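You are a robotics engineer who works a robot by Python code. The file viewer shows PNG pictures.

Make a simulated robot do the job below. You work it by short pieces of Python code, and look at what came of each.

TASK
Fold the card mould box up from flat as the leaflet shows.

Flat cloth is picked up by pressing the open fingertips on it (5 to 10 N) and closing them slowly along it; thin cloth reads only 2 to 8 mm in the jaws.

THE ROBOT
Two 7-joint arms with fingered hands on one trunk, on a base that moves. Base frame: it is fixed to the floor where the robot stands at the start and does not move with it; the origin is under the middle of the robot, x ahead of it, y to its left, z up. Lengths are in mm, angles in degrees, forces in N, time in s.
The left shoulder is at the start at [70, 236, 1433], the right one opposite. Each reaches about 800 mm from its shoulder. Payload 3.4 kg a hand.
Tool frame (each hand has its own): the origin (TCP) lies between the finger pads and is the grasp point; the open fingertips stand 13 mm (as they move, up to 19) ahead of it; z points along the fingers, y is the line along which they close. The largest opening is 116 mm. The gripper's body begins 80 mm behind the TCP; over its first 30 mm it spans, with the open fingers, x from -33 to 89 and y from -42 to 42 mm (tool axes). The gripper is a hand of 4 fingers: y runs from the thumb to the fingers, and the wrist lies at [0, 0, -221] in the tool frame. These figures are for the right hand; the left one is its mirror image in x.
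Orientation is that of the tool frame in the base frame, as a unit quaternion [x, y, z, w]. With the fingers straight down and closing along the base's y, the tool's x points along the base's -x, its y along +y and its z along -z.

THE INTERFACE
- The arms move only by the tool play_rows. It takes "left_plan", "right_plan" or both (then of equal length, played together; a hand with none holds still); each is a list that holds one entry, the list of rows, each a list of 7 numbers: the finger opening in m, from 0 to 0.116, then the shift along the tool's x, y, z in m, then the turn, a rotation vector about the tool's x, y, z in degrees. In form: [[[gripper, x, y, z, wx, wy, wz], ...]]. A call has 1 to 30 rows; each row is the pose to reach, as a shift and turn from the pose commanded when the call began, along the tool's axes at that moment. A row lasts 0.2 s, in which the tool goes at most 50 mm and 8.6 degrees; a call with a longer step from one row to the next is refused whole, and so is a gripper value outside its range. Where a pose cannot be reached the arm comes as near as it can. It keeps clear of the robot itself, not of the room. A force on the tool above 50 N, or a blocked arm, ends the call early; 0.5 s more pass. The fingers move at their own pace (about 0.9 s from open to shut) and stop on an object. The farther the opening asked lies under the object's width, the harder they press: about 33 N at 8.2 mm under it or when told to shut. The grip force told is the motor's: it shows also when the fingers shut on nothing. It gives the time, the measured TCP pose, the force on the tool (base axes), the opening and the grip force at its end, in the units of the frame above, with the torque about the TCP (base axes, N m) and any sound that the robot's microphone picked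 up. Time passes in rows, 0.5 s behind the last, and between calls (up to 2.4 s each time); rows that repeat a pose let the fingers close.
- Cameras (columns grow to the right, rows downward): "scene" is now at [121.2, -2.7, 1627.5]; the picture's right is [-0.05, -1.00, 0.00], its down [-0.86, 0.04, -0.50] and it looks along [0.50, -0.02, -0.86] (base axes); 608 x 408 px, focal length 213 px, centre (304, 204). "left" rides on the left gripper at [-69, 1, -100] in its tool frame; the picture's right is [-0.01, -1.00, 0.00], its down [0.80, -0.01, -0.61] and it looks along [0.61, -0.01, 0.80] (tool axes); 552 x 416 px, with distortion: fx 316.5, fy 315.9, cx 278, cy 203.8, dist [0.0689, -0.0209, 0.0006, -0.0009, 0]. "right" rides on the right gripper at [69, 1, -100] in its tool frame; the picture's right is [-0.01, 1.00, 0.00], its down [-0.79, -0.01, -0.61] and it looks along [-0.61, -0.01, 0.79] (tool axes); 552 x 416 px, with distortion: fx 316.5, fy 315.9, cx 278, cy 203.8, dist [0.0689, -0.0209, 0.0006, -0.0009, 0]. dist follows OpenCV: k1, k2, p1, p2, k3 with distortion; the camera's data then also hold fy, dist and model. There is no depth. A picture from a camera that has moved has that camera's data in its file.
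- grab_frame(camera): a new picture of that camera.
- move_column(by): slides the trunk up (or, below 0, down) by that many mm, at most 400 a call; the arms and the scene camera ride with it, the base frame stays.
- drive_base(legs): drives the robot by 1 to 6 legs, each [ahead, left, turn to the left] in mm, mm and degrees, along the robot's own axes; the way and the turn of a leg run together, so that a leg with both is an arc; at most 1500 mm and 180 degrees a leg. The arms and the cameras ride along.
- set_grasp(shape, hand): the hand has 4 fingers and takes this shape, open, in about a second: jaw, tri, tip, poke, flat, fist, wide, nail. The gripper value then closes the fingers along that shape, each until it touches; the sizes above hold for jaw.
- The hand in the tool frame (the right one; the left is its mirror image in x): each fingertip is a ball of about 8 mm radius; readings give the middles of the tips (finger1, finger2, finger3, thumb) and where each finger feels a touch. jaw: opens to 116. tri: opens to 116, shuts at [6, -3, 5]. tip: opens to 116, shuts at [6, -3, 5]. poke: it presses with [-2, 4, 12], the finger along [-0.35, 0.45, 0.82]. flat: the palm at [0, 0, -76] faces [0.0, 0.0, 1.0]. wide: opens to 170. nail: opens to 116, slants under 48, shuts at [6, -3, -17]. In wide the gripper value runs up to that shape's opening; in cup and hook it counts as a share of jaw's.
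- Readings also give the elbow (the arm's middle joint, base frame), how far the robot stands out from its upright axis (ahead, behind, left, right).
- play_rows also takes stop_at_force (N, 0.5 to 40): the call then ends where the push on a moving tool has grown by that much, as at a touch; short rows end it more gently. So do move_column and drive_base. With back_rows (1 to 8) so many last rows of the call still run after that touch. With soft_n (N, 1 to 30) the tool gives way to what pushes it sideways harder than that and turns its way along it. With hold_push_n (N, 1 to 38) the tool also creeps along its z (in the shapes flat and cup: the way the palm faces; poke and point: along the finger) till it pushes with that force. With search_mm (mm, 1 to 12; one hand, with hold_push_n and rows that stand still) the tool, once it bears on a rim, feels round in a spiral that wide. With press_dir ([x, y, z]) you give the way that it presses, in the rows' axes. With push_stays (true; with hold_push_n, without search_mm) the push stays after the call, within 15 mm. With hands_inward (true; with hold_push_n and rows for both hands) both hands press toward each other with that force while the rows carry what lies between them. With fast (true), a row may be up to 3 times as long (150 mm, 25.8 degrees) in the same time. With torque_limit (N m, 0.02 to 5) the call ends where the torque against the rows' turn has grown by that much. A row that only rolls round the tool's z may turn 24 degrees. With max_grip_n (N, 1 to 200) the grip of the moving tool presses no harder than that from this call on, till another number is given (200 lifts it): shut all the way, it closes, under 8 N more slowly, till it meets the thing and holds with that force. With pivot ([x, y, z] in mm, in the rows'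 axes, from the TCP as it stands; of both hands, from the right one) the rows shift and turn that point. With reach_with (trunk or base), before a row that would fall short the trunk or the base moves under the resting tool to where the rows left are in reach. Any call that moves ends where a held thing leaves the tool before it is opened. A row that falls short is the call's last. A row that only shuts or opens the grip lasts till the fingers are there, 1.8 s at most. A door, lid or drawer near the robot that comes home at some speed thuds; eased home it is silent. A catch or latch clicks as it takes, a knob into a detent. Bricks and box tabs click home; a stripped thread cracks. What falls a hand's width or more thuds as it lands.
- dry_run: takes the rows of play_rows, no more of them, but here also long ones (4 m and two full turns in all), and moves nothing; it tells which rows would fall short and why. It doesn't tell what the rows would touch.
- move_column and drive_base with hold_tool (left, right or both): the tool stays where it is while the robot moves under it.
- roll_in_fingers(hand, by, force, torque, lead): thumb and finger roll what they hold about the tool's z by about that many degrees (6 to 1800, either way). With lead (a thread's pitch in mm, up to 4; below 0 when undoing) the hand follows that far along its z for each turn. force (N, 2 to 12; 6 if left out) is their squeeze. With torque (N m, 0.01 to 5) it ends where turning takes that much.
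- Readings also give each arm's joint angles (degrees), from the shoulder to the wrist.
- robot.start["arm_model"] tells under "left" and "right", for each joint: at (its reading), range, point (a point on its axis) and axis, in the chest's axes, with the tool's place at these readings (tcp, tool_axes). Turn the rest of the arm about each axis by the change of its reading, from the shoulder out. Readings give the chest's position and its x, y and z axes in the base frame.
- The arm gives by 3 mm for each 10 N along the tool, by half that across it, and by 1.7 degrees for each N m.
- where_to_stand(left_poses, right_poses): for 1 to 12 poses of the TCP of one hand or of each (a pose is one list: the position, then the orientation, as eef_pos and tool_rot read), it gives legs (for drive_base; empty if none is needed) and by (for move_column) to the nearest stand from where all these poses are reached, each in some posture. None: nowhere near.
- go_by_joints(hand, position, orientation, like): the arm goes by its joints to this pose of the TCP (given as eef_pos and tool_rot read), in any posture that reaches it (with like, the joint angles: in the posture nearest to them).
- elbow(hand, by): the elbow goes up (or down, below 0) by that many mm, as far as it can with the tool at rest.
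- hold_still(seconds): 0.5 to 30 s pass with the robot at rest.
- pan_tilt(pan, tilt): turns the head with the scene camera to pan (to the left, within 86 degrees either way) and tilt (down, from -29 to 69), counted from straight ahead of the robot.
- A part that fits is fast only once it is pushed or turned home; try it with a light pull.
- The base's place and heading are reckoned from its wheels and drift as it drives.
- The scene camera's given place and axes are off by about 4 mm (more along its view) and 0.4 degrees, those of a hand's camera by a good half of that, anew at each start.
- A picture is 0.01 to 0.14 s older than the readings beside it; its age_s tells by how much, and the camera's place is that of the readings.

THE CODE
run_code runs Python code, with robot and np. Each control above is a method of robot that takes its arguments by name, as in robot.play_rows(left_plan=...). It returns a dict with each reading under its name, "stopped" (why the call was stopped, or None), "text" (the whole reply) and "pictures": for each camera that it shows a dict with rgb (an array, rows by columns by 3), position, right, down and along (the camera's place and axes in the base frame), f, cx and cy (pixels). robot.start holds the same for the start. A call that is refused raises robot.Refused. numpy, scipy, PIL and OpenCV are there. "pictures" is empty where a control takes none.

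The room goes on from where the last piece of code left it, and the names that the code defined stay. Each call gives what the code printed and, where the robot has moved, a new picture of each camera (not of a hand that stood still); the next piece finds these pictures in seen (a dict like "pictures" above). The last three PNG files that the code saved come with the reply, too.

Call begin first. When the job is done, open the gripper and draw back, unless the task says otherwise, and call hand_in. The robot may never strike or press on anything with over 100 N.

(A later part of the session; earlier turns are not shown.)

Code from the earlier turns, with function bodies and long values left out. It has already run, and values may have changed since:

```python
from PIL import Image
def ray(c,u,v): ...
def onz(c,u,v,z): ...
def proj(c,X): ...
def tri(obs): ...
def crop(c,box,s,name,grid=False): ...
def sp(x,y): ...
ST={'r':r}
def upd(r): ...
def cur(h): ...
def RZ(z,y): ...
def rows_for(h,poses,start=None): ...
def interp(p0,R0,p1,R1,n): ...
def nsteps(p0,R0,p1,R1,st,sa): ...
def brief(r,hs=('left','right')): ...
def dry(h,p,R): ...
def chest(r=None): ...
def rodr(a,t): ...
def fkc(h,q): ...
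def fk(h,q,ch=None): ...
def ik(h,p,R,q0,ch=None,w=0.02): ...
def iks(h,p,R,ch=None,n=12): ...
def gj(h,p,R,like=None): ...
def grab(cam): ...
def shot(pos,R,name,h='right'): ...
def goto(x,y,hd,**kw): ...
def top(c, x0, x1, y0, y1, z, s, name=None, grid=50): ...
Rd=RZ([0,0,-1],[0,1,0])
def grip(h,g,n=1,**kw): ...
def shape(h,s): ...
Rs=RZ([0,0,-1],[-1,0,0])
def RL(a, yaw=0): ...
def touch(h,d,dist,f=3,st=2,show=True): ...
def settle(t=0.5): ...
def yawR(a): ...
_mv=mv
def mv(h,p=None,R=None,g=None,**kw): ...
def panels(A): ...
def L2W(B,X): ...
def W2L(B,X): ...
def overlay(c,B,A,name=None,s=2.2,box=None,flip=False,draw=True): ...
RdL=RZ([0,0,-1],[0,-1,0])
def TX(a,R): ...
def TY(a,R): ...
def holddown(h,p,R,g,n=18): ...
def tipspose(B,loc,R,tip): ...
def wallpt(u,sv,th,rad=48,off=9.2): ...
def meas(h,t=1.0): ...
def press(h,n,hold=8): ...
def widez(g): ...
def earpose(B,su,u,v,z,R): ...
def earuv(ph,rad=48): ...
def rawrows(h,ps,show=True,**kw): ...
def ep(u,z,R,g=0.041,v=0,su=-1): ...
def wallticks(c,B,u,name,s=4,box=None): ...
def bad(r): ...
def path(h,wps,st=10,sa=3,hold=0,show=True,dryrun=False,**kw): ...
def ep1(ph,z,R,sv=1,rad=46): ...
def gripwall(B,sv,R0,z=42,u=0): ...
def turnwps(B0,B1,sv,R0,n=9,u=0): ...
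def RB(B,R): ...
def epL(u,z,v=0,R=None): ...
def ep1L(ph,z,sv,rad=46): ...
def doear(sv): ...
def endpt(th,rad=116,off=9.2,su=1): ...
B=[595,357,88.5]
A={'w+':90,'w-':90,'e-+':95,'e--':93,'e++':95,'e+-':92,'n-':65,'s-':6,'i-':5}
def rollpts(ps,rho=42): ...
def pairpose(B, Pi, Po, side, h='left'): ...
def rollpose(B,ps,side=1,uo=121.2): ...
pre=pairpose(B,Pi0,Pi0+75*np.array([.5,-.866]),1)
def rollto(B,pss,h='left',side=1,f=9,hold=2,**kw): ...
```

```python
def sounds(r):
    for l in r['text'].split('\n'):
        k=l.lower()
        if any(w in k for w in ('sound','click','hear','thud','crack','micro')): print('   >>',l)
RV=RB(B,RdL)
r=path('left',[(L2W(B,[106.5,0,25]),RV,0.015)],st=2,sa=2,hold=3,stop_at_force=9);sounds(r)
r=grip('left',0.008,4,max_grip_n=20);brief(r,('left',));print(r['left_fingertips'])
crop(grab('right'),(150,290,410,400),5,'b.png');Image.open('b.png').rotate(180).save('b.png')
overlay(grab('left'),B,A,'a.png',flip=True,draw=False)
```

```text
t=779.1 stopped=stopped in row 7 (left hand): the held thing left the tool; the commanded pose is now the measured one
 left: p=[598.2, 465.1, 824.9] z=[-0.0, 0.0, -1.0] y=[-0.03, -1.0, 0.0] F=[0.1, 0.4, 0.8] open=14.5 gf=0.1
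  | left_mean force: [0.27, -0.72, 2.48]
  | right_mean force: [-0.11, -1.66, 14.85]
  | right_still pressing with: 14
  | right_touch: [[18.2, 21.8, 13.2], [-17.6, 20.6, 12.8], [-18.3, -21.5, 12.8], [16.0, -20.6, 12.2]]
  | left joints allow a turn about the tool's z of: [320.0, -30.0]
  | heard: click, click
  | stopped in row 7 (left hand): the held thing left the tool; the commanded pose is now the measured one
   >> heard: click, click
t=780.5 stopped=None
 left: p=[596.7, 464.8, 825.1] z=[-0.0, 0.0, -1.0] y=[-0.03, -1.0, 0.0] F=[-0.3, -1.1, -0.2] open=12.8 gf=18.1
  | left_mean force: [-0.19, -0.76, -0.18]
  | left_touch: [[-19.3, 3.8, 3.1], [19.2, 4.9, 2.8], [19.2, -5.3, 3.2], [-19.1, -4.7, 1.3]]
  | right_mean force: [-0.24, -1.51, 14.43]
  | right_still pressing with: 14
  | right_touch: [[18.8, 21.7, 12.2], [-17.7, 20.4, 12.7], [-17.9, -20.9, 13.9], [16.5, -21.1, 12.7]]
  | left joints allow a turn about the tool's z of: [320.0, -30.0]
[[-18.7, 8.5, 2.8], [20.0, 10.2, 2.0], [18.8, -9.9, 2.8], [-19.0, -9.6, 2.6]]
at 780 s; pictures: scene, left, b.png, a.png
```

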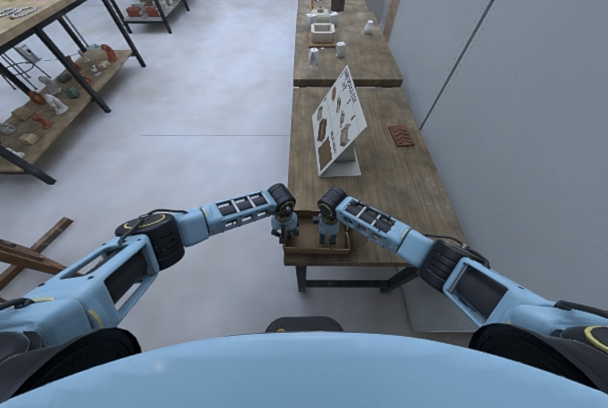

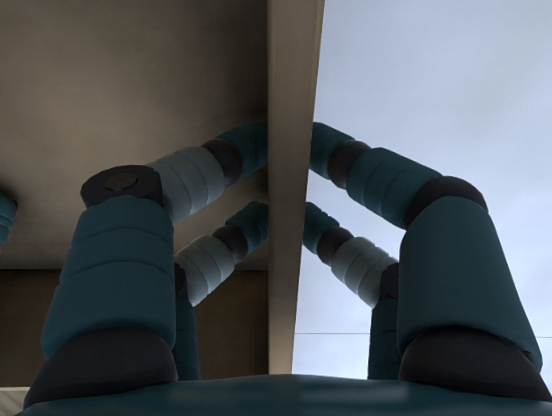

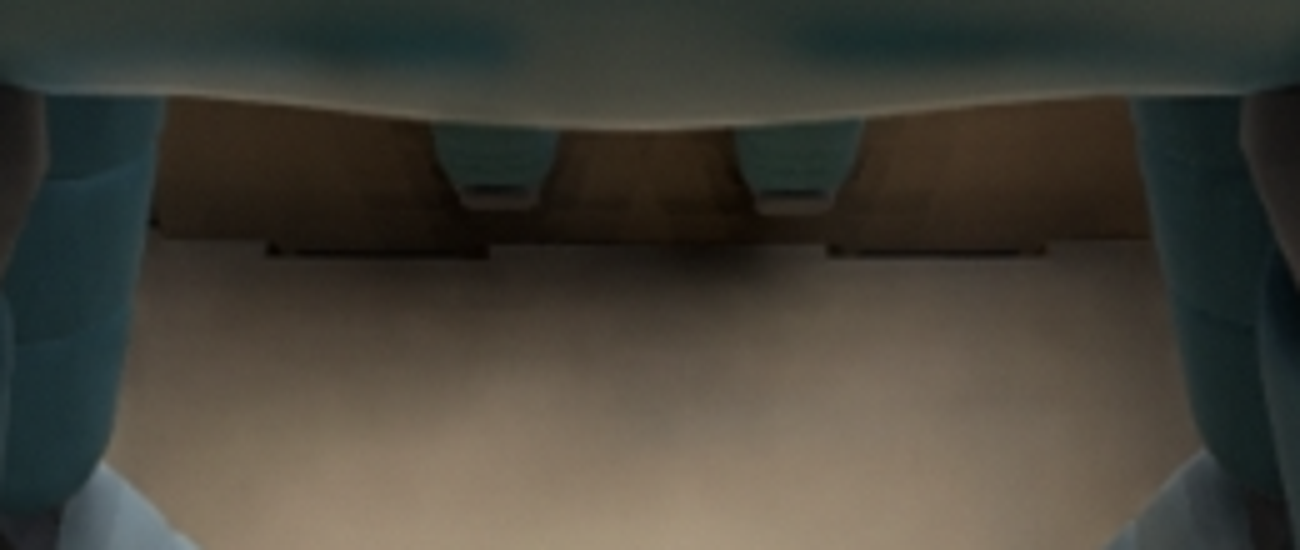

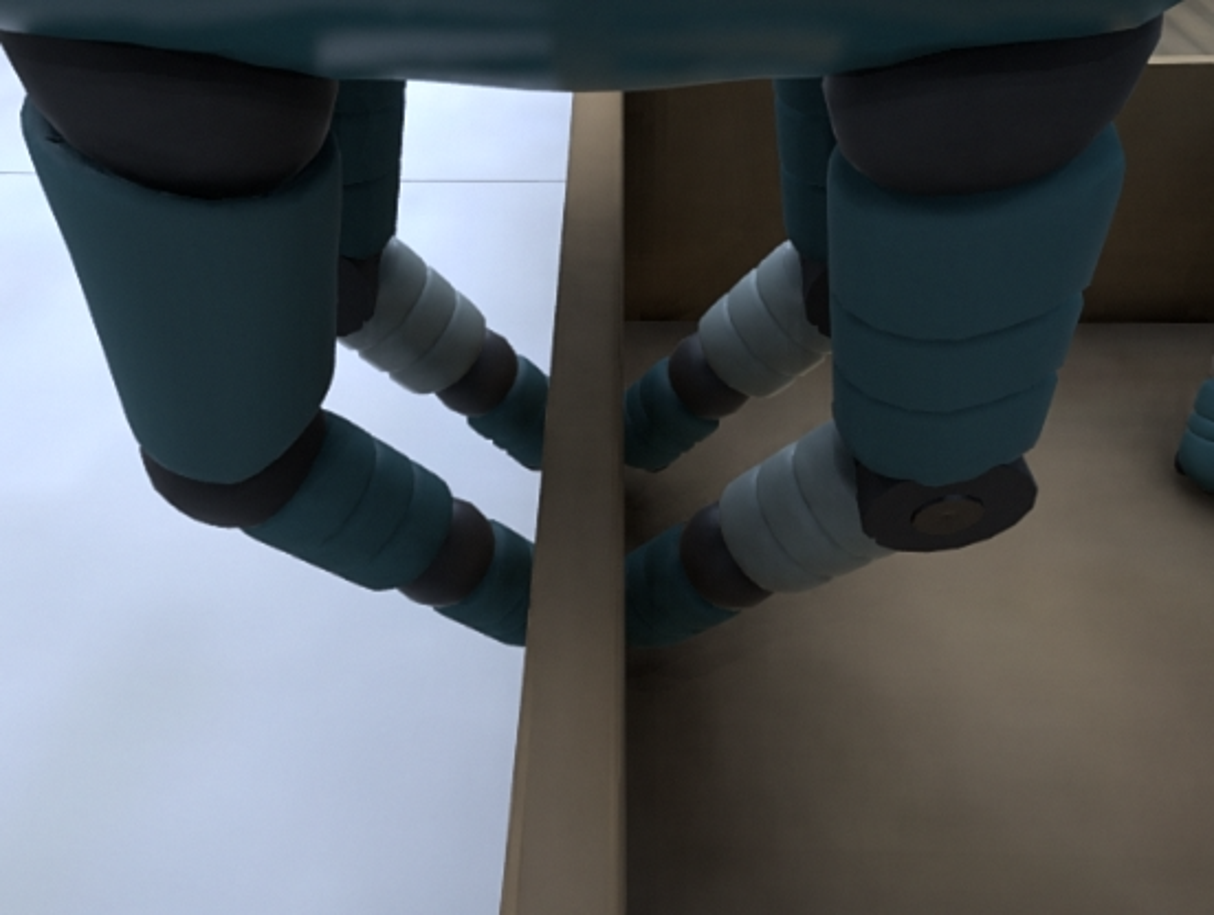

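```python
r=grip('left',0.04,2,max_grip_n=200);sounds(r);p,R=cur('left')
r=path('left',[(p+[0,0,75],R),(p+[0,50,100],RB(B,Rs),0.116)],st=12,sa=6,show=False);sounds(r)
p,R=cur('right');r=_mv('right',p+[0,0,20],R,st=5,show=False)
r=path('right',[(p+[0,0,140],R,0.116)],st=15,show=False);settle()
cR=grab('right');cL=grab('left')
A.update({'n+':90,'s+':90,'i+':90})
overlay(cR,B,A,'a.png',flip=True);overlay(cL,B,A,'b.png',flip=True)
```

```text
at 793 s; pictures: scene, right, left, a.png, b.png
```

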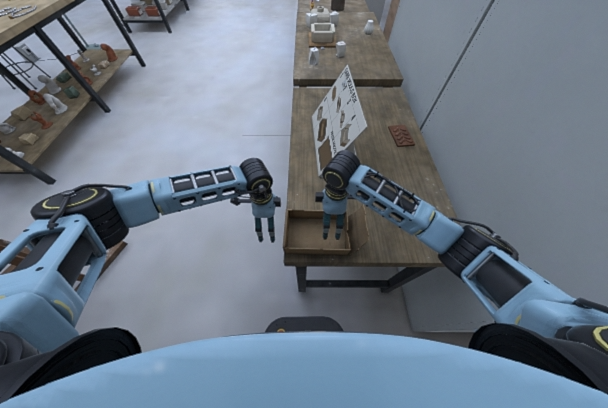

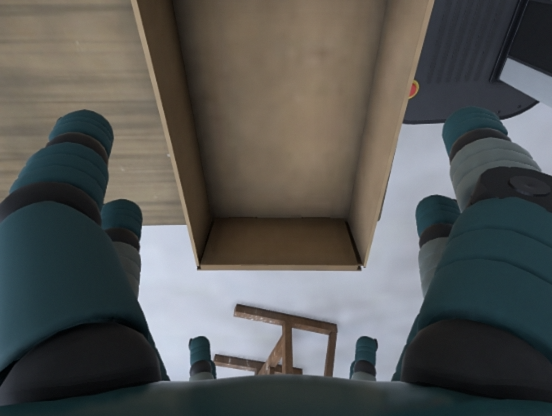

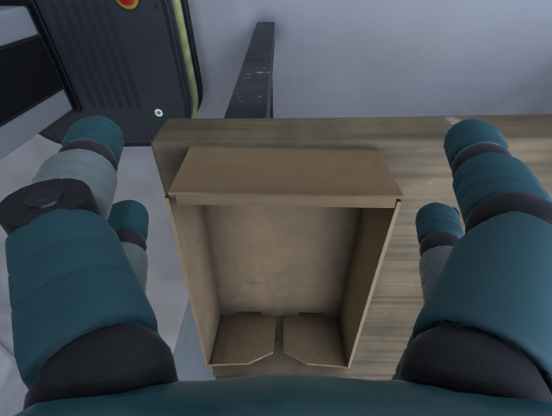

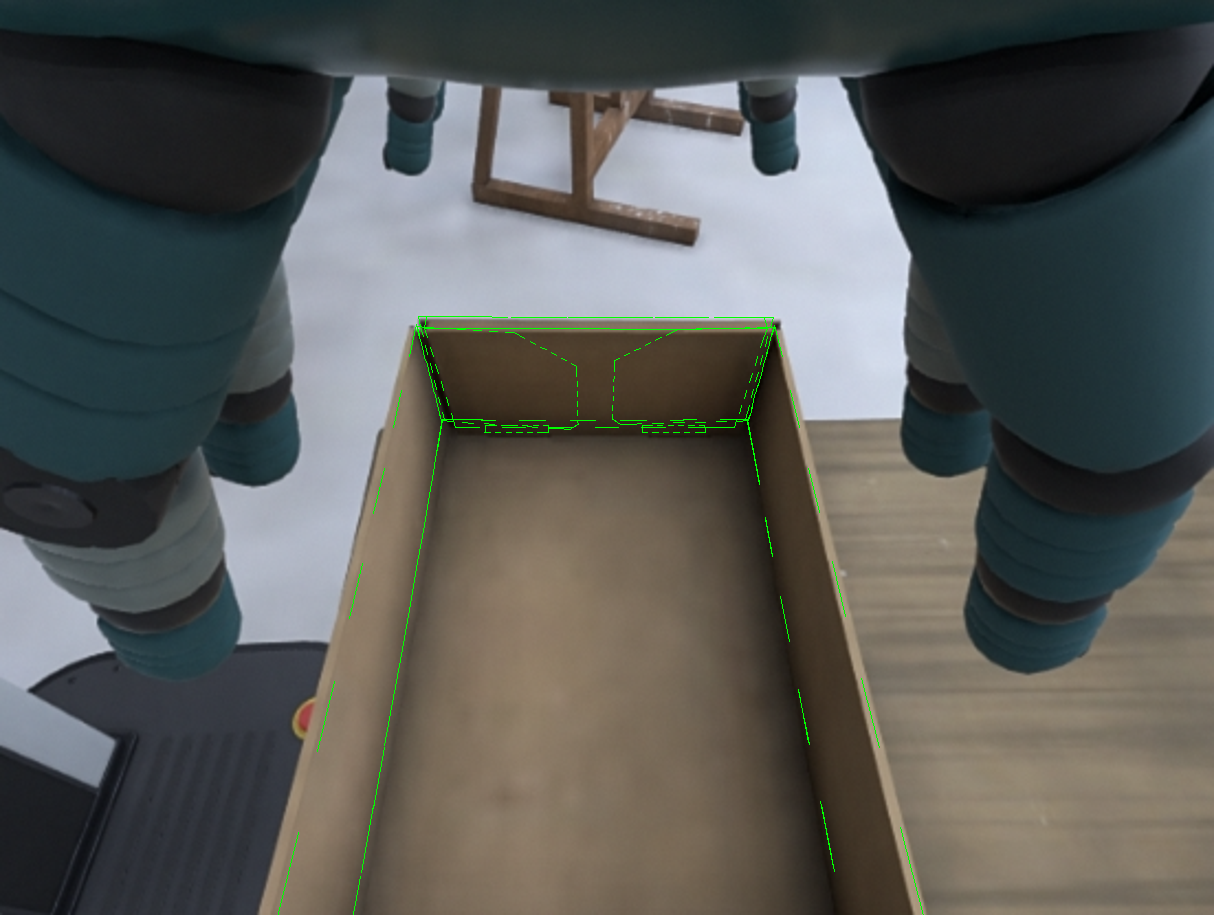

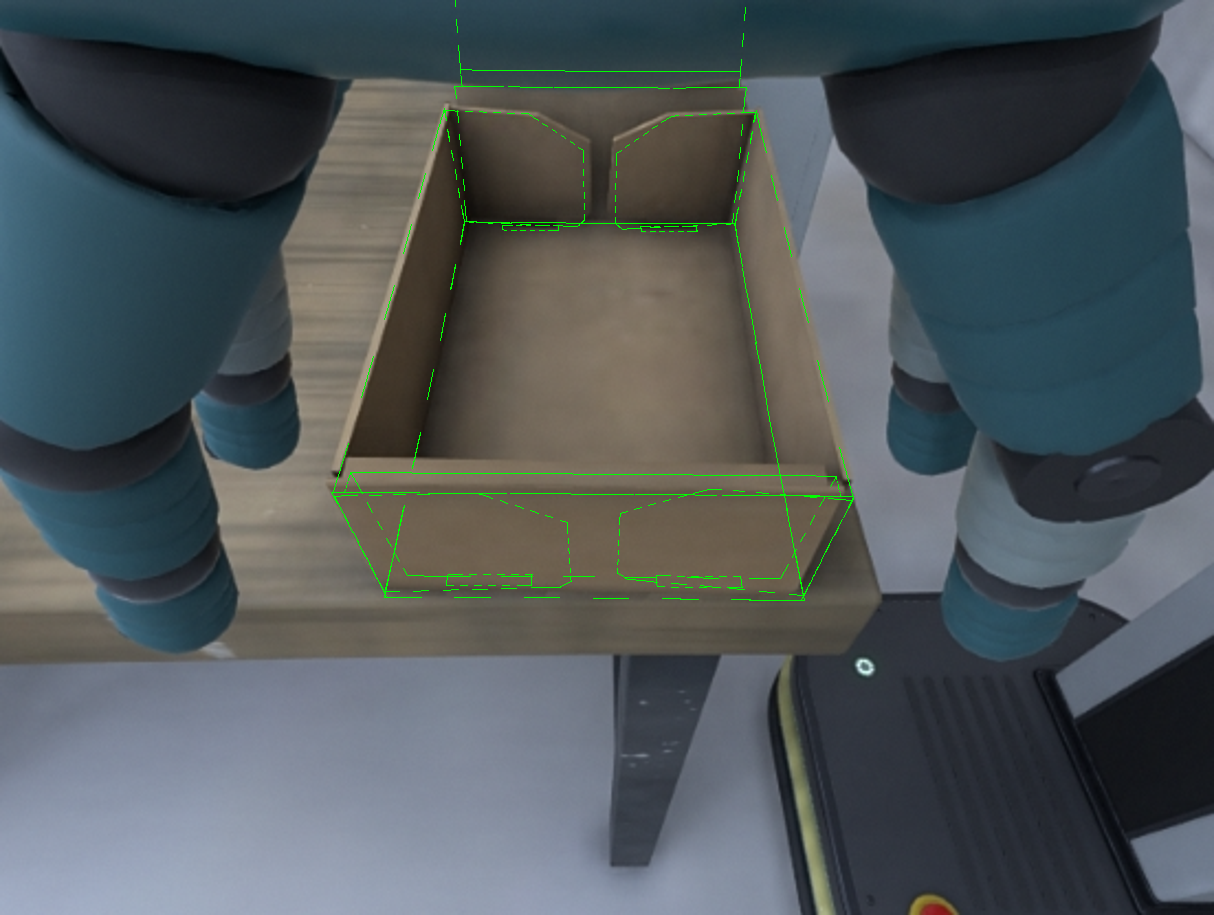

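```python
B=[595.3,355.2,88.5]
Pi0=np.array([185,100.]);preR=pairpose(B,Pi0,Pi0+75*np.array([.5,-.866]),-1)
p,R=cur('right')
wps=[(p+[0,-20,25],R),([590,160,985],yawR(-45)*Rs,0.059),(preR[0]+[0,-20,70],RB(B,TX(35,Rd))),preR]
ok=path('right',wps+[rollpose(B,ps,-1) for ps in (0,45,90,135,180)],dryrun=True)
if ok:
    r=path('right',wps,st=15,sa=5);print(r['stands out'],r['right_elbow'],r['right_fingertips'])
    ph=L2W(B,[42,0,13.5]);RH=RB(B,Rs)
    r=mv('left',[ph[0],ph[1],925],RH,g=0.03,show=False)
    r=holddown('left',ph,RH,0.03,14)
    overlay(grab('right'),B,A,'a.png',flip=True)
```

```text
every row is in reach
t=800.4 stopped=None
 right: p=[588.4, 142.8, 870.7] z=[0.03, 0.87, -0.5] y=[0.01, 0.5, 0.87] F=[-1.1, -0.1, 0.1] open=58.4 gf=0.0
  | right joints allow a turn about the tool's z of: [280.0, -50.0]
[528.0, 263.0, 422.0, 503.0] [321.4, 37.1, 1120.0] [[19.1, 36.7, 3.9], [-18.6, 36.2, 5.2], [-18.4, -36.9, 4.6], [18.8, -36.5, 4.4]]
t=811.9 stopped=None
 left: p=[596.7, 395.2, 817.5] z=[0.0, 0.0, -1.0] y=[-1.0, 0.03, -0.0] F=[-1.2, 2.6, 16.0] open=28.7 gf=0.1
  | left_mean force: [-0.53, 2.95, 13.46]
  | left_still pressing with: 14
  | left_touch: [[-18.1, 24.4, 13.6], [19.1, 25.0, 14.2], [19.2, -25.0, 13.8], [-17.4, -25.7, 13.8]]
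  | right_mean force: [-0.06, 0.12, -0.17]
  | left joints allow a turn about the tool's z of: [230.0, -120.0]
at 812 s; pictures: scene, right, left, a.png
```

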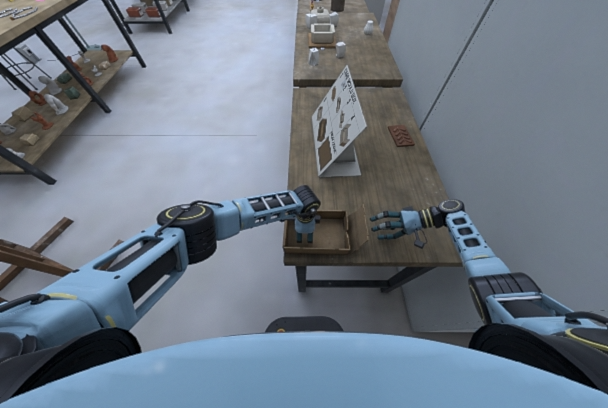

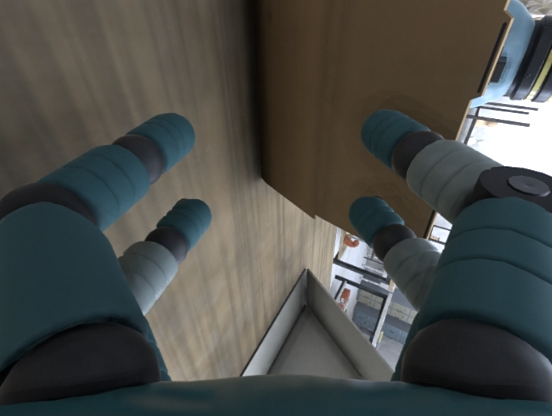

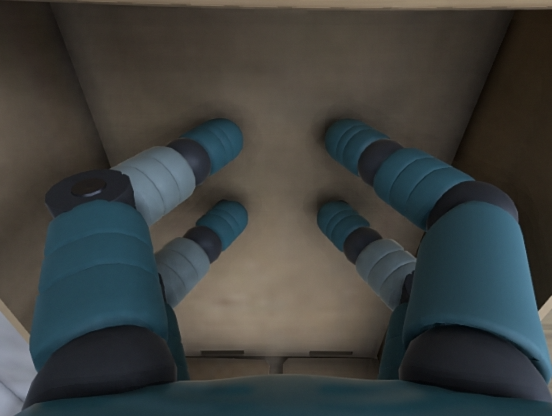

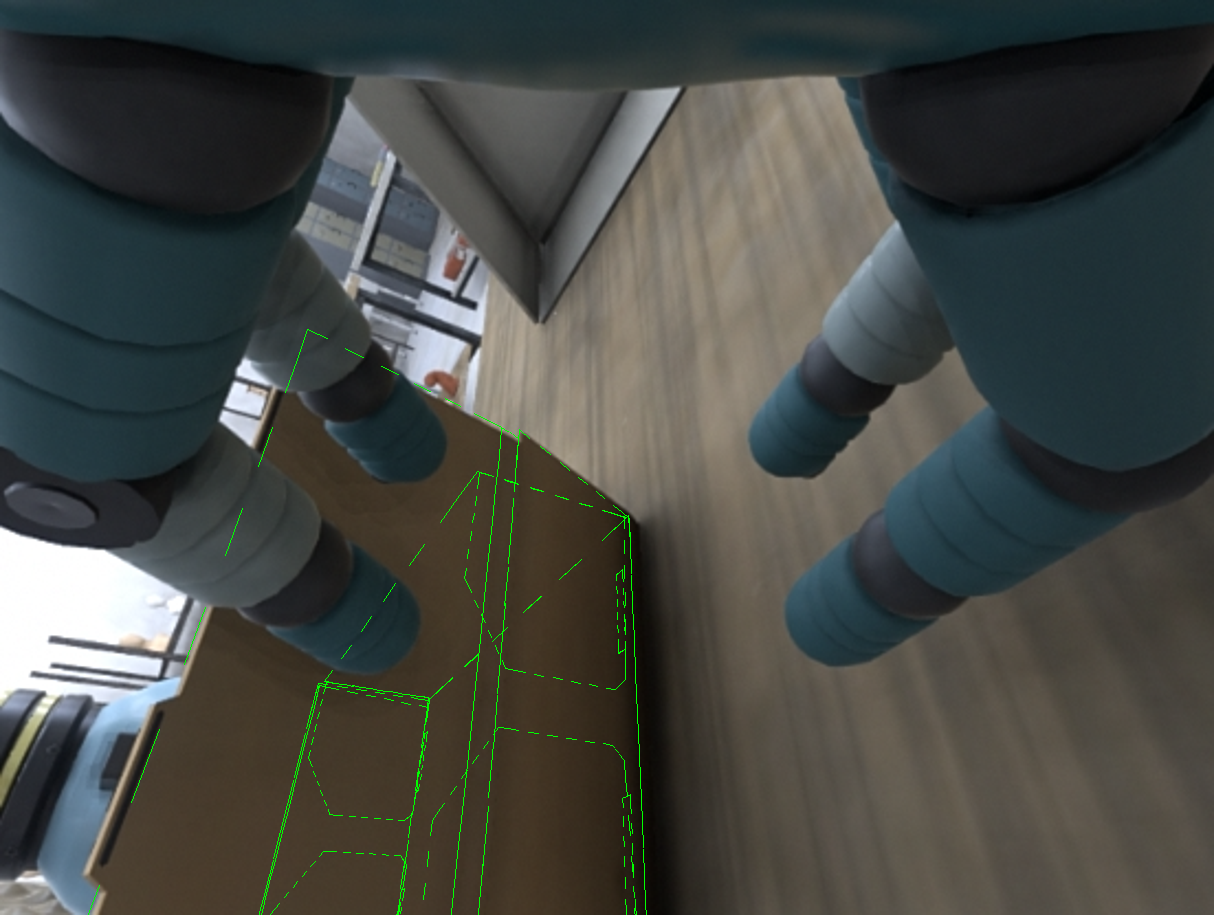

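```python
for pss in ((0,),(15,30,45),(60,75),(90,),(105,),(120,)):
    r=rollto(B,pss,'right',-1)
    if bad(r):break
A.update({'n-':90,'s-':85,'i-':35})
overlay(grab('right'),B,A,'a.png',flip=True);overlay(grab('scene'),B,A,'b.png',s=7,box=(260,160,440,280),draw=False)
```

```text
0 None F [ 0.2 -0.7  0.1] open 58.5 gf 0.1 touch [False, True, False, False] tips(u,z) [[-121.7, 113.3], [-119.8, 113.7], [-157.7, 49.1], [-157.7, 49.5]]
45 None F [-0.4 -1.9  0.9] open 58.6 gf 0.0 touch [True, True, False, False] tips(u,z) [[-84.7, 105.1], [-84.7, 105.4], [-122.5, 40.7], [-122.4, 41.1]]
75 None F [-1.3 -3.7  3.1] open 57.5 gf 0.1 touch [True, True, True, True] tips(u,z) [[-69.4, 89.2], [-69.5, 88.5], [-121.8, 37.4], [-122.1, 37.2]]
90 None F [ 0.6 -4.8  3.8] open 51.9 gf 0.8 touch [True, True, True, True] tips(u,z) [[-66.0, 75.7], [-68.3, 75.9], [-121.1, 35.4], [-121.5, 36.5]]
105 None F [ 0.2 -5.2  3.6] open 48.3 gf 5.1 touch [True, True, True, True] tips(u,z) [[-64.8, 63.7], [-64.3, 62.9], [-121.0, 33.3], [-121.4, 32.1]]
120 None F [-0.9 -5.9  5.1] open 45.4 gf 5.4 touch [True, True, True, True] tips(u,z) [[-66.5, 54.4], [-67.0, 54.0], [-121.3, 33.2], [-121.2, 33.5]]
at 838 s; pictures: scene, right, a.png, b.png
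```

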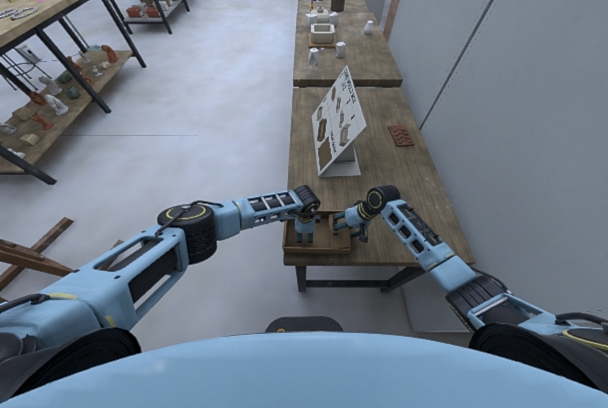

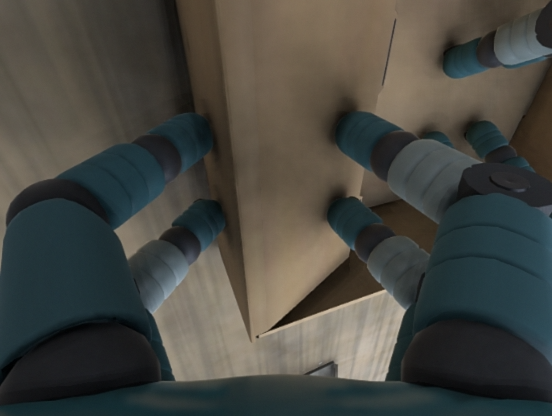

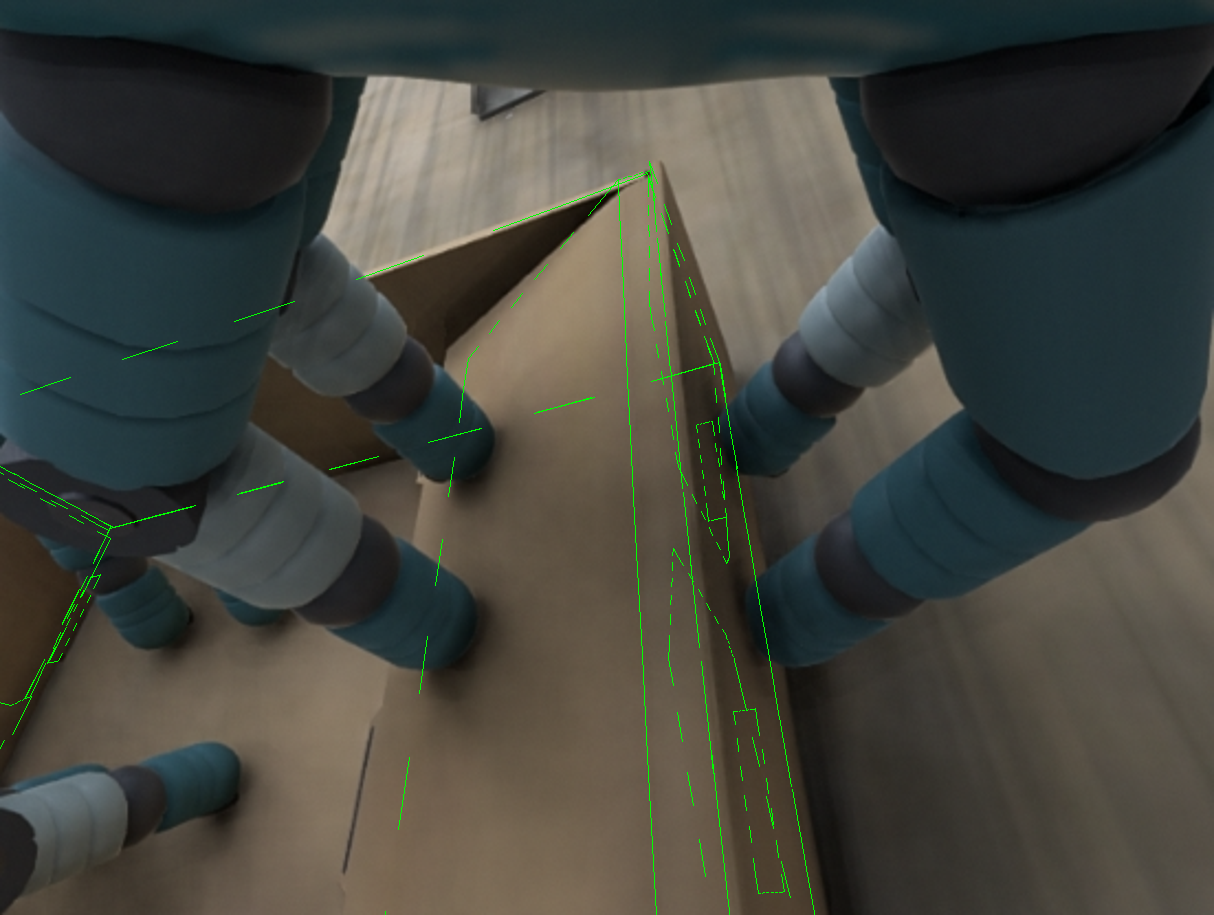

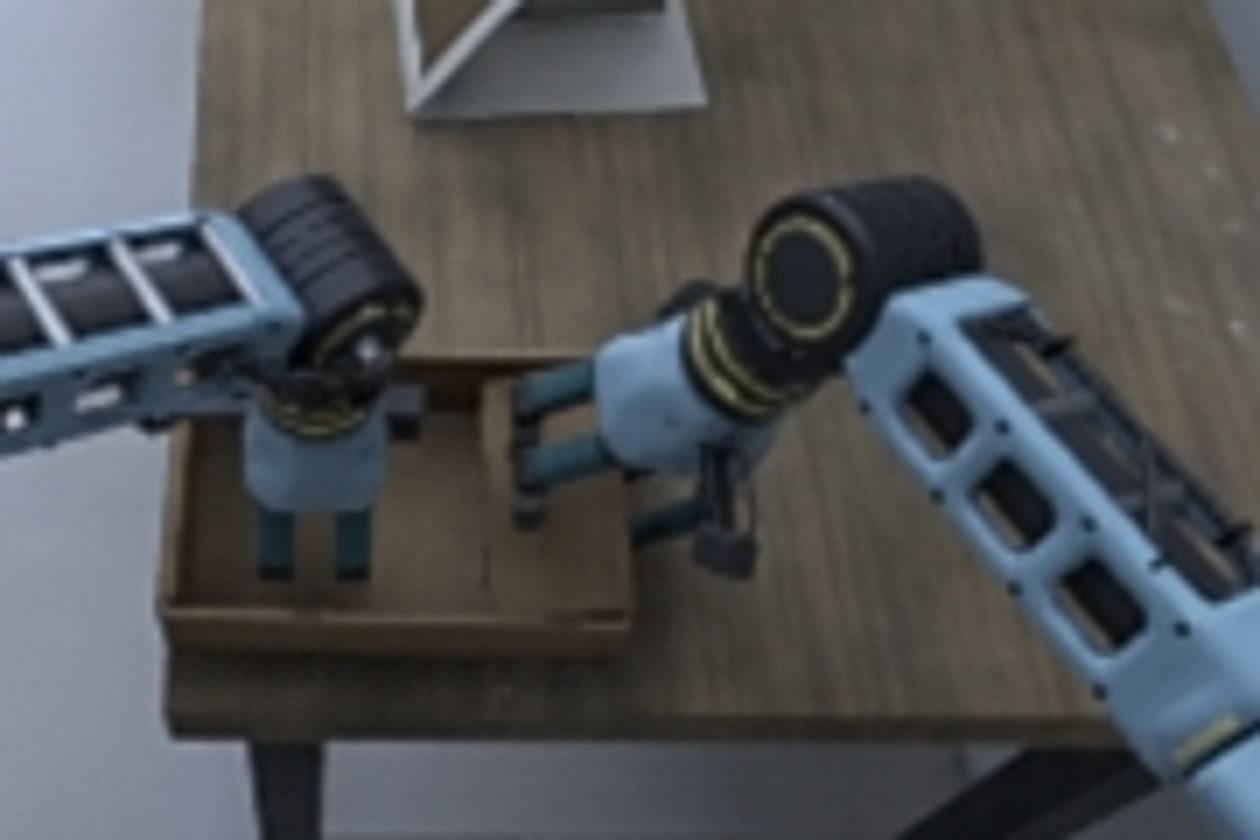

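```python
B=[595.3,353.8,88.5]
for pss in ((135,),(150,),(162,)):
    r=rollto(B,pss,'right',-1,hold=3);sounds(r)
    if bad(r):break
crop(grab('left'),(150,290,410,400),5,'b.png');Image.open('b.png').rotate(180).save('b.png')
overlay(grab('right'),B,A,'a.png',flip=True,draw=False)
```

```text
t=840.7 stopped=stopped in row 7 (right hand): the held thing left the tool; the commanded pose is now the measured one
 right: p=[594.1, 259.1, 844.1] z=[0.01, 0.24, -0.97] y=[0.02, 0.97, 0.24] F=[-0.9, -0.4, 2.0] open=42.5 gf=4.6
  | left_mean force: [-1.53, -0.01, 13.3]
  | left_still pressing with: 14
  | left_touch: [[-18.6, 24.7, 14.2], [18.3, 25.4, 14.2], [18.1, -25.3, 14.6], [-20.6, -24.9, 13.9]]
  | right_mean force: [-1.4, -1.53, 4.27]
  | right_touch: [[19.3, 21.4, 9.0], [-18.1, 21.0, 8.6], [-19.2, -21.8, 5.9], -]
  | right joints allow a turn about the tool's z of: [180.0, -120.0]
  | stopped in row 7 (right hand): the held thing left the tool; the commanded pose is now the measured one
135 stopped in row 7 (right hand): the held thing left the tool; the commanded pose is now the measured one F [-1.  -1.8  1.3] open 38.3 gf 4.9 touch [True, True, True, True] tips(u,z) [[-72.1, 45.0], [-72.4, 43.7], [-120.0, 31.7], [-120.0, 30.9]]
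at 842 s; pictures: scene, right, b.png, a.png
```

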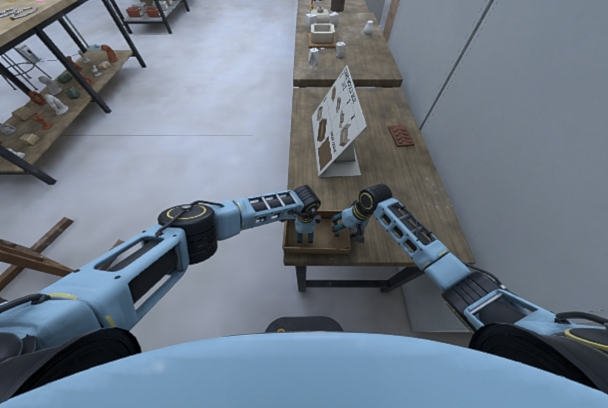

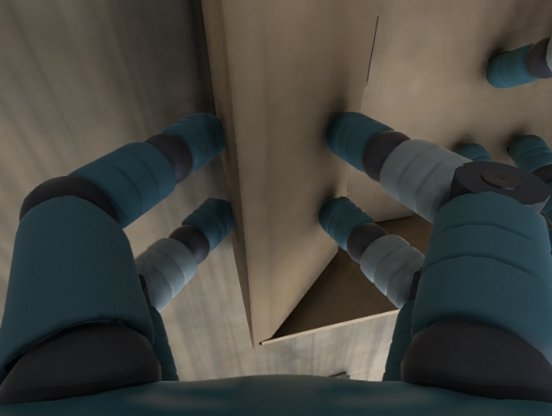

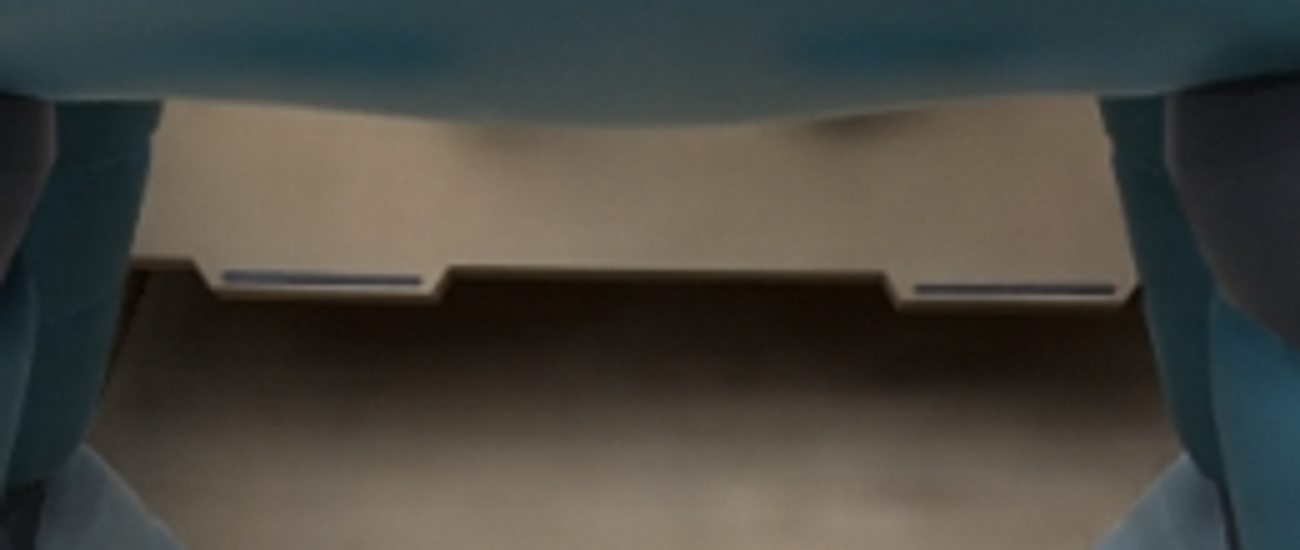

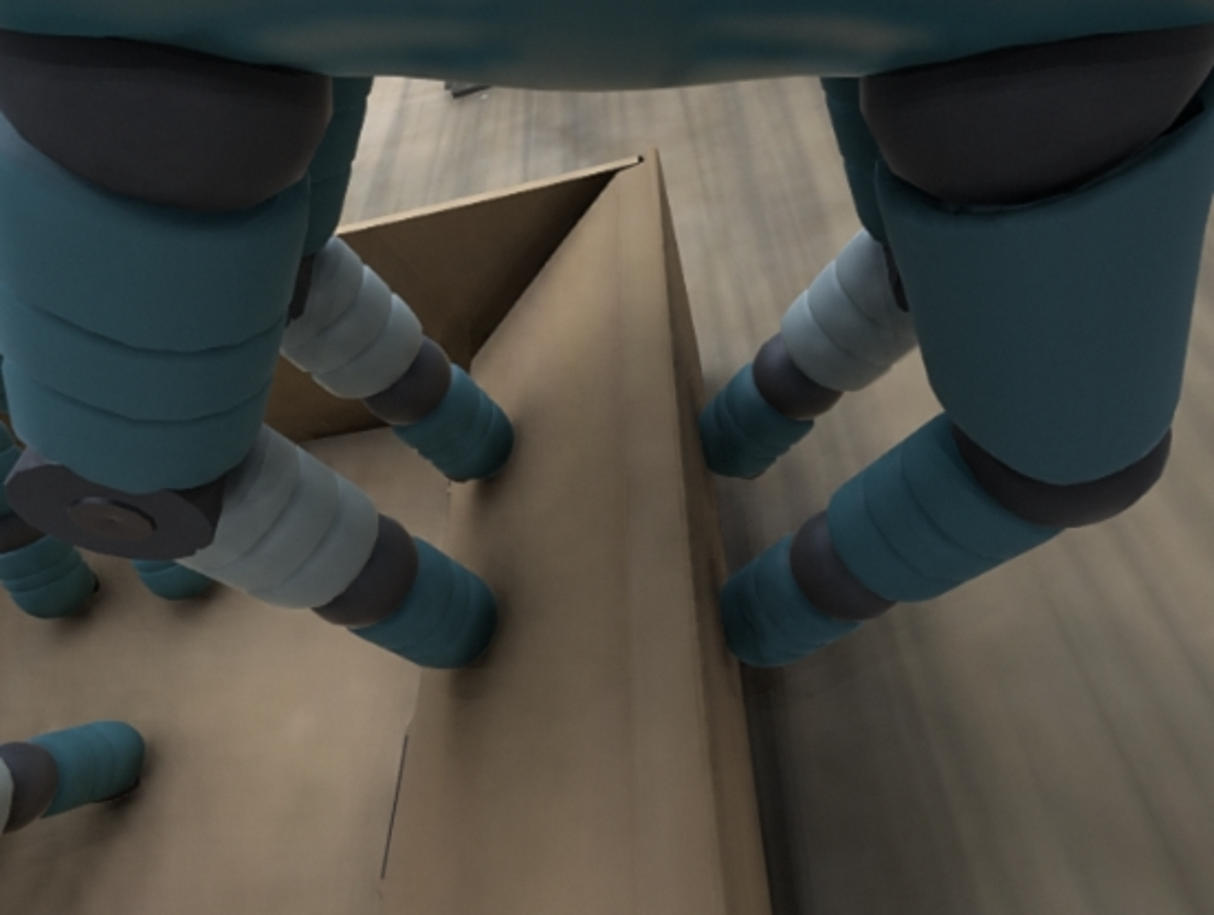

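```python
for pss in ((148,),(162,)):
    r=rollto(B,pss,'right',-1,hold=3);sounds(r)
    if bad(r) and 'held thing' not in str(r['stopped']):break
else:
    RV=RB(B,Rd)
    r=path('right',[(L2W(B,[-107,0,25]),RV,0.015)],st=2,sa=2,hold=3,stop_at_force=9,show=False);sounds(r)
    r=grip('right',0.008,4,max_grip_n=20);brief(r,('right',));print(r['right_fingertips'])
crop(grab('left'),(150,290,410,400),5,'b.png');Image.open('b.png').rotate(180).save('b.png')
```

```text
148 None F [ 0.2 -4.2  2.6] open 29.2 gf 1.5 touch [True, True, True, True] tips(u,z) [[-77.7, 34.6], [-78.7, 35.1], [-120.7, 28.8], [-120.4, 28.9]]
162 None F [ 1.6 -2.4  5.8] open 25.6 gf 18.8 touch [True, True, True, True] tips(u,z) [[-91.1, 33.5], [-91.5, 34.1], [-121.9, 30.1], [-121.2, 29.4]]
t=850.4 stopped=stopped in row 4 (right hand): the force on the tool changed by as much as was asked; the commanded pose now lies on the row's line, as far along as the tool got
 right: p=[591.8, 249.0, 832.2] z=[0.0, 0.02, -1.0] y=[0.03, 1.0, 0.02] F=[0.0, -7.0, 1.2] open=23.2 gf=32.9
  | left_still pressing with: 14
  | left_touch: [[-18.9, 26.4, 14.1], [19.3, 24.6, 14.0], [17.6, -24.4, 14.3], [-17.7, -25.5, 13.7]]
  | right_touch: [[19.1, 1.3, -2.3], [-19.4, 0.4, -1.7], [-19.0, -8.9, 2.3], [18.1, -8.7, 1.1]]
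  | right joints allow a turn about the tool's z of: [170.0, -130.0]
  | stopped in row 4 (right hand): the force on the tool changed by as much as was asked; the commanded pose now lies on the row's line, as far along as the tool got
t=851.8 stopped=None
 right: p=[591.5, 249.1, 832.5] z=[0.0, 0.01, -1.0] y=[0.03, 1.0, 0.01] F=[2.1, -8.9, 2.4] open=21.6 gf=19.9
  | left_mean force: [-0.41, 4.2, 14.82]
  | left_still pressing with: 14
  | left_touch: [[-18.1, 25.0, 13.7], [20.5, 24.7, 13.9], [20.0, -25.6, 14.1], -]
  | right_mean force: [1.31, -8.9, 0.93]
  | right_touch: [[19.2, 1.2, -0.4], [-19.1, 0.6, -0.8], [-18.9, -9.4, 2.0], [17.5, -8.0, 1.5]]
  | right joints allow a turn about the tool's z of: [170.0, -130.0]
[[19.3, 7.2, -0.1], [-18.8, 5.7, -0.6], [-19.0, -14.5, 2.2], [18.8, -14.6, 1.4]]
at 852 s; pictures: scene, right, b.png
```

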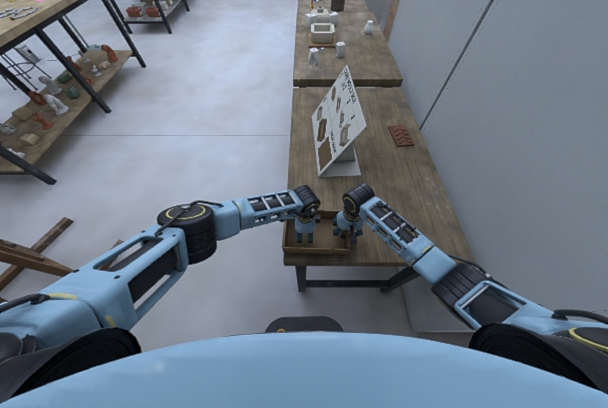

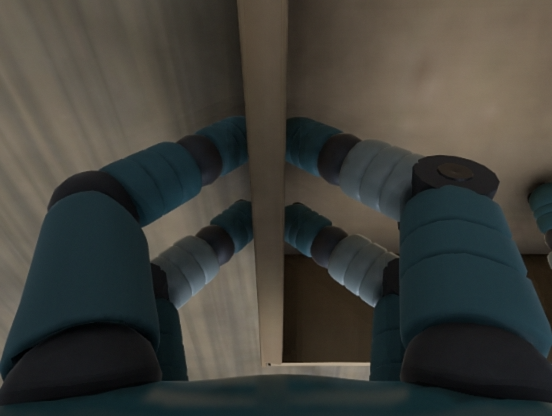

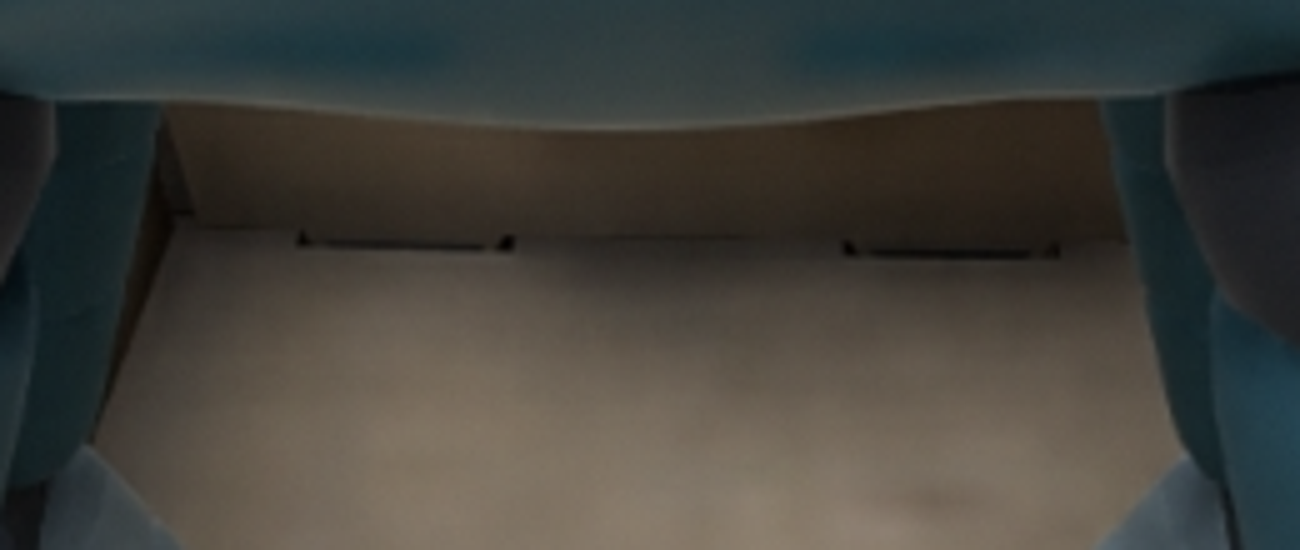

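```python
p,R=cur('right');print(W2L(B,p+R.apply(np.array(ST['r']['right_fingertips']))))
r=_mv('right',p+[0,-3.5,0],R,g=0.022,st=2,hold=3,max_grip_n=20);sounds(r)
r=settle(1);print(r['right_mean force'],r.get('right_touch'));p,R=cur('right');print(W2L(B,p+R.apply(np.array(r['right_fingertips']))))
crop(grab('left'),(150,290,410,400),5,'b.png');Image.open('b.png').rotate(180).save('b.png')
overlay(grab('right'),B,dict(A,**{'s-':90,'i-':90}),'a.png',flip=True)
```

```text
[[ -97.6   20.4   30.9]
 [ -99.1  -17.7   31.4]
 [-119.2  -17.9   28.5]
 [-119.4   19.9   29.3]]
t=853.4 stopped=None
 right: p=[591.7, 249.2, 832.5] z=[0.0, 0.01, -1.0] y=[0.02, 1.0, 0.01] F=[-0.2, 0.9, 0.1] open=21.6 gf=0.0
  | left_mean force: [-0.66, 0.67, 13.38]
  | left_still pressing with: 14
  | left_touch: [[-19.9, 24.7, 13.1], [17.8, 26.1, 14.1], [17.7, -26.5, 14.8], [-23.4, -24.5, 14.3]]
  | right_mean force: [-0.09, -1.04, 0.36]
  | right joints allow a turn about the tool's z of: [170.0, -130.0]
  | heard: click, click
   >> heard: click, click
[0.15, -0.05, 0.04] None
[[ -85.9   18.8   26.3]
 [ -86.8  -18.7   26.6]
 [-124.5  -18.8   27. ]
 [-123.7   20.3   25.2]]
at 854 s; pictures: scene, b.png, a.png
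```

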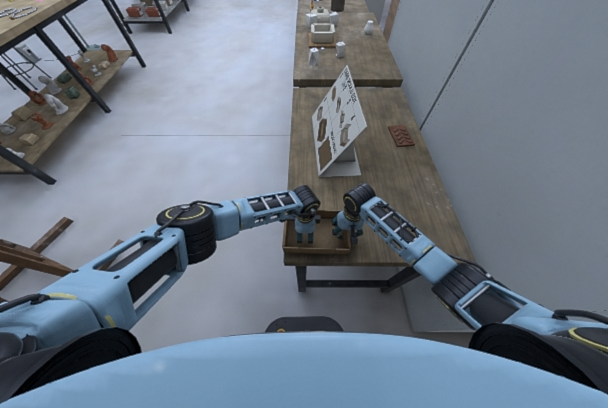

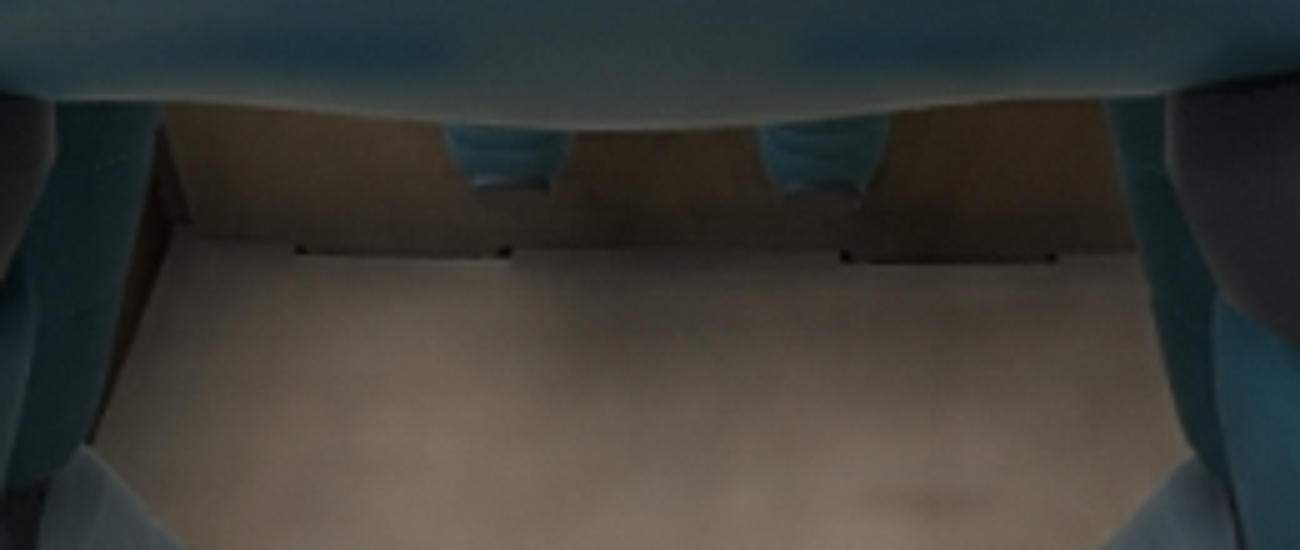

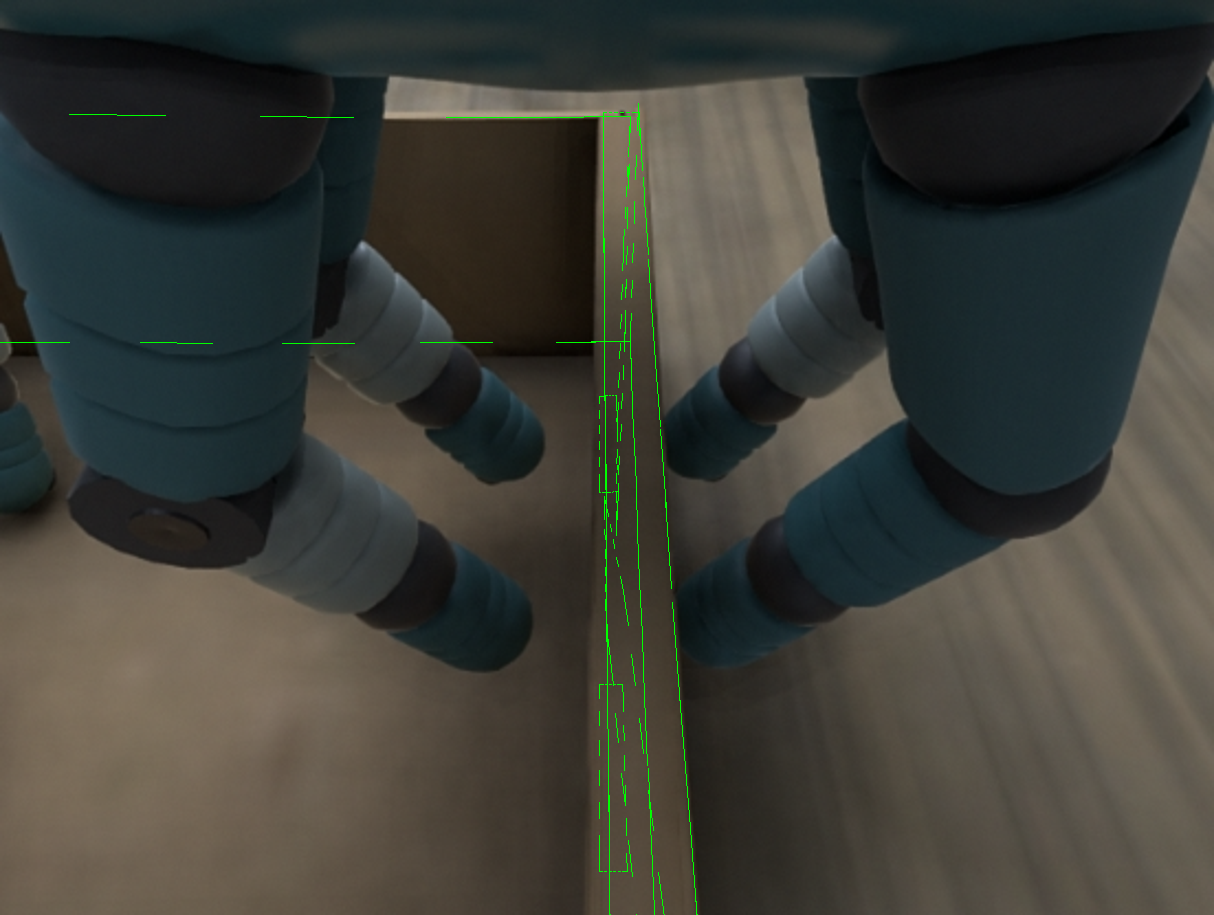

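```python
RV=RB(B,Rd)
r=path('right',[(L2W(B,[-109.3,0,46]),RV,0.03)],st=3,sa=2,hold=2,show=False);sounds(r)
# inner fingertips lean on the top of the end wall, outward, with a light force
r=touch('right',[0,-1,0],16,3,1,show=False);sounds(r);print(r['stopped'],meas('right'))
p,R=cur('right');print(W2L(B,p+R.apply(np.array(ST['r']['right_fingertips']))))
crop(grab('left'),(150,290,410,400),5,'b.png');Image.open('b.png').rotate(180).save('b.png')
r=path('right',[(L2W(B,[-109.3,0,46]),RV,0.03)],st=3,show=False);sounds(r)
overlay(grab('right'),B,dict(A,**{'s-':90,'i-':90}),'a.png',flip=True)
```

```text
stopped in row 17 (right hand): the force on the tool changed by as much as was asked; the commanded pose now lies on the row's line, as far along as the tool got (array([-0.7,  3.7, -0.5]), [[18.8, 17.3, 4.8], [-19.3, 17.2, 4.6], None, None])
[[ -98.1   18.8   41.6]
 [ -98.3  -19.2   41.2]
 [-143.7  -19.4   41.5]
 [-143.7   18.3   41. ]]
at 865 s; pictures: scene, right, left, b.png, a.png
```

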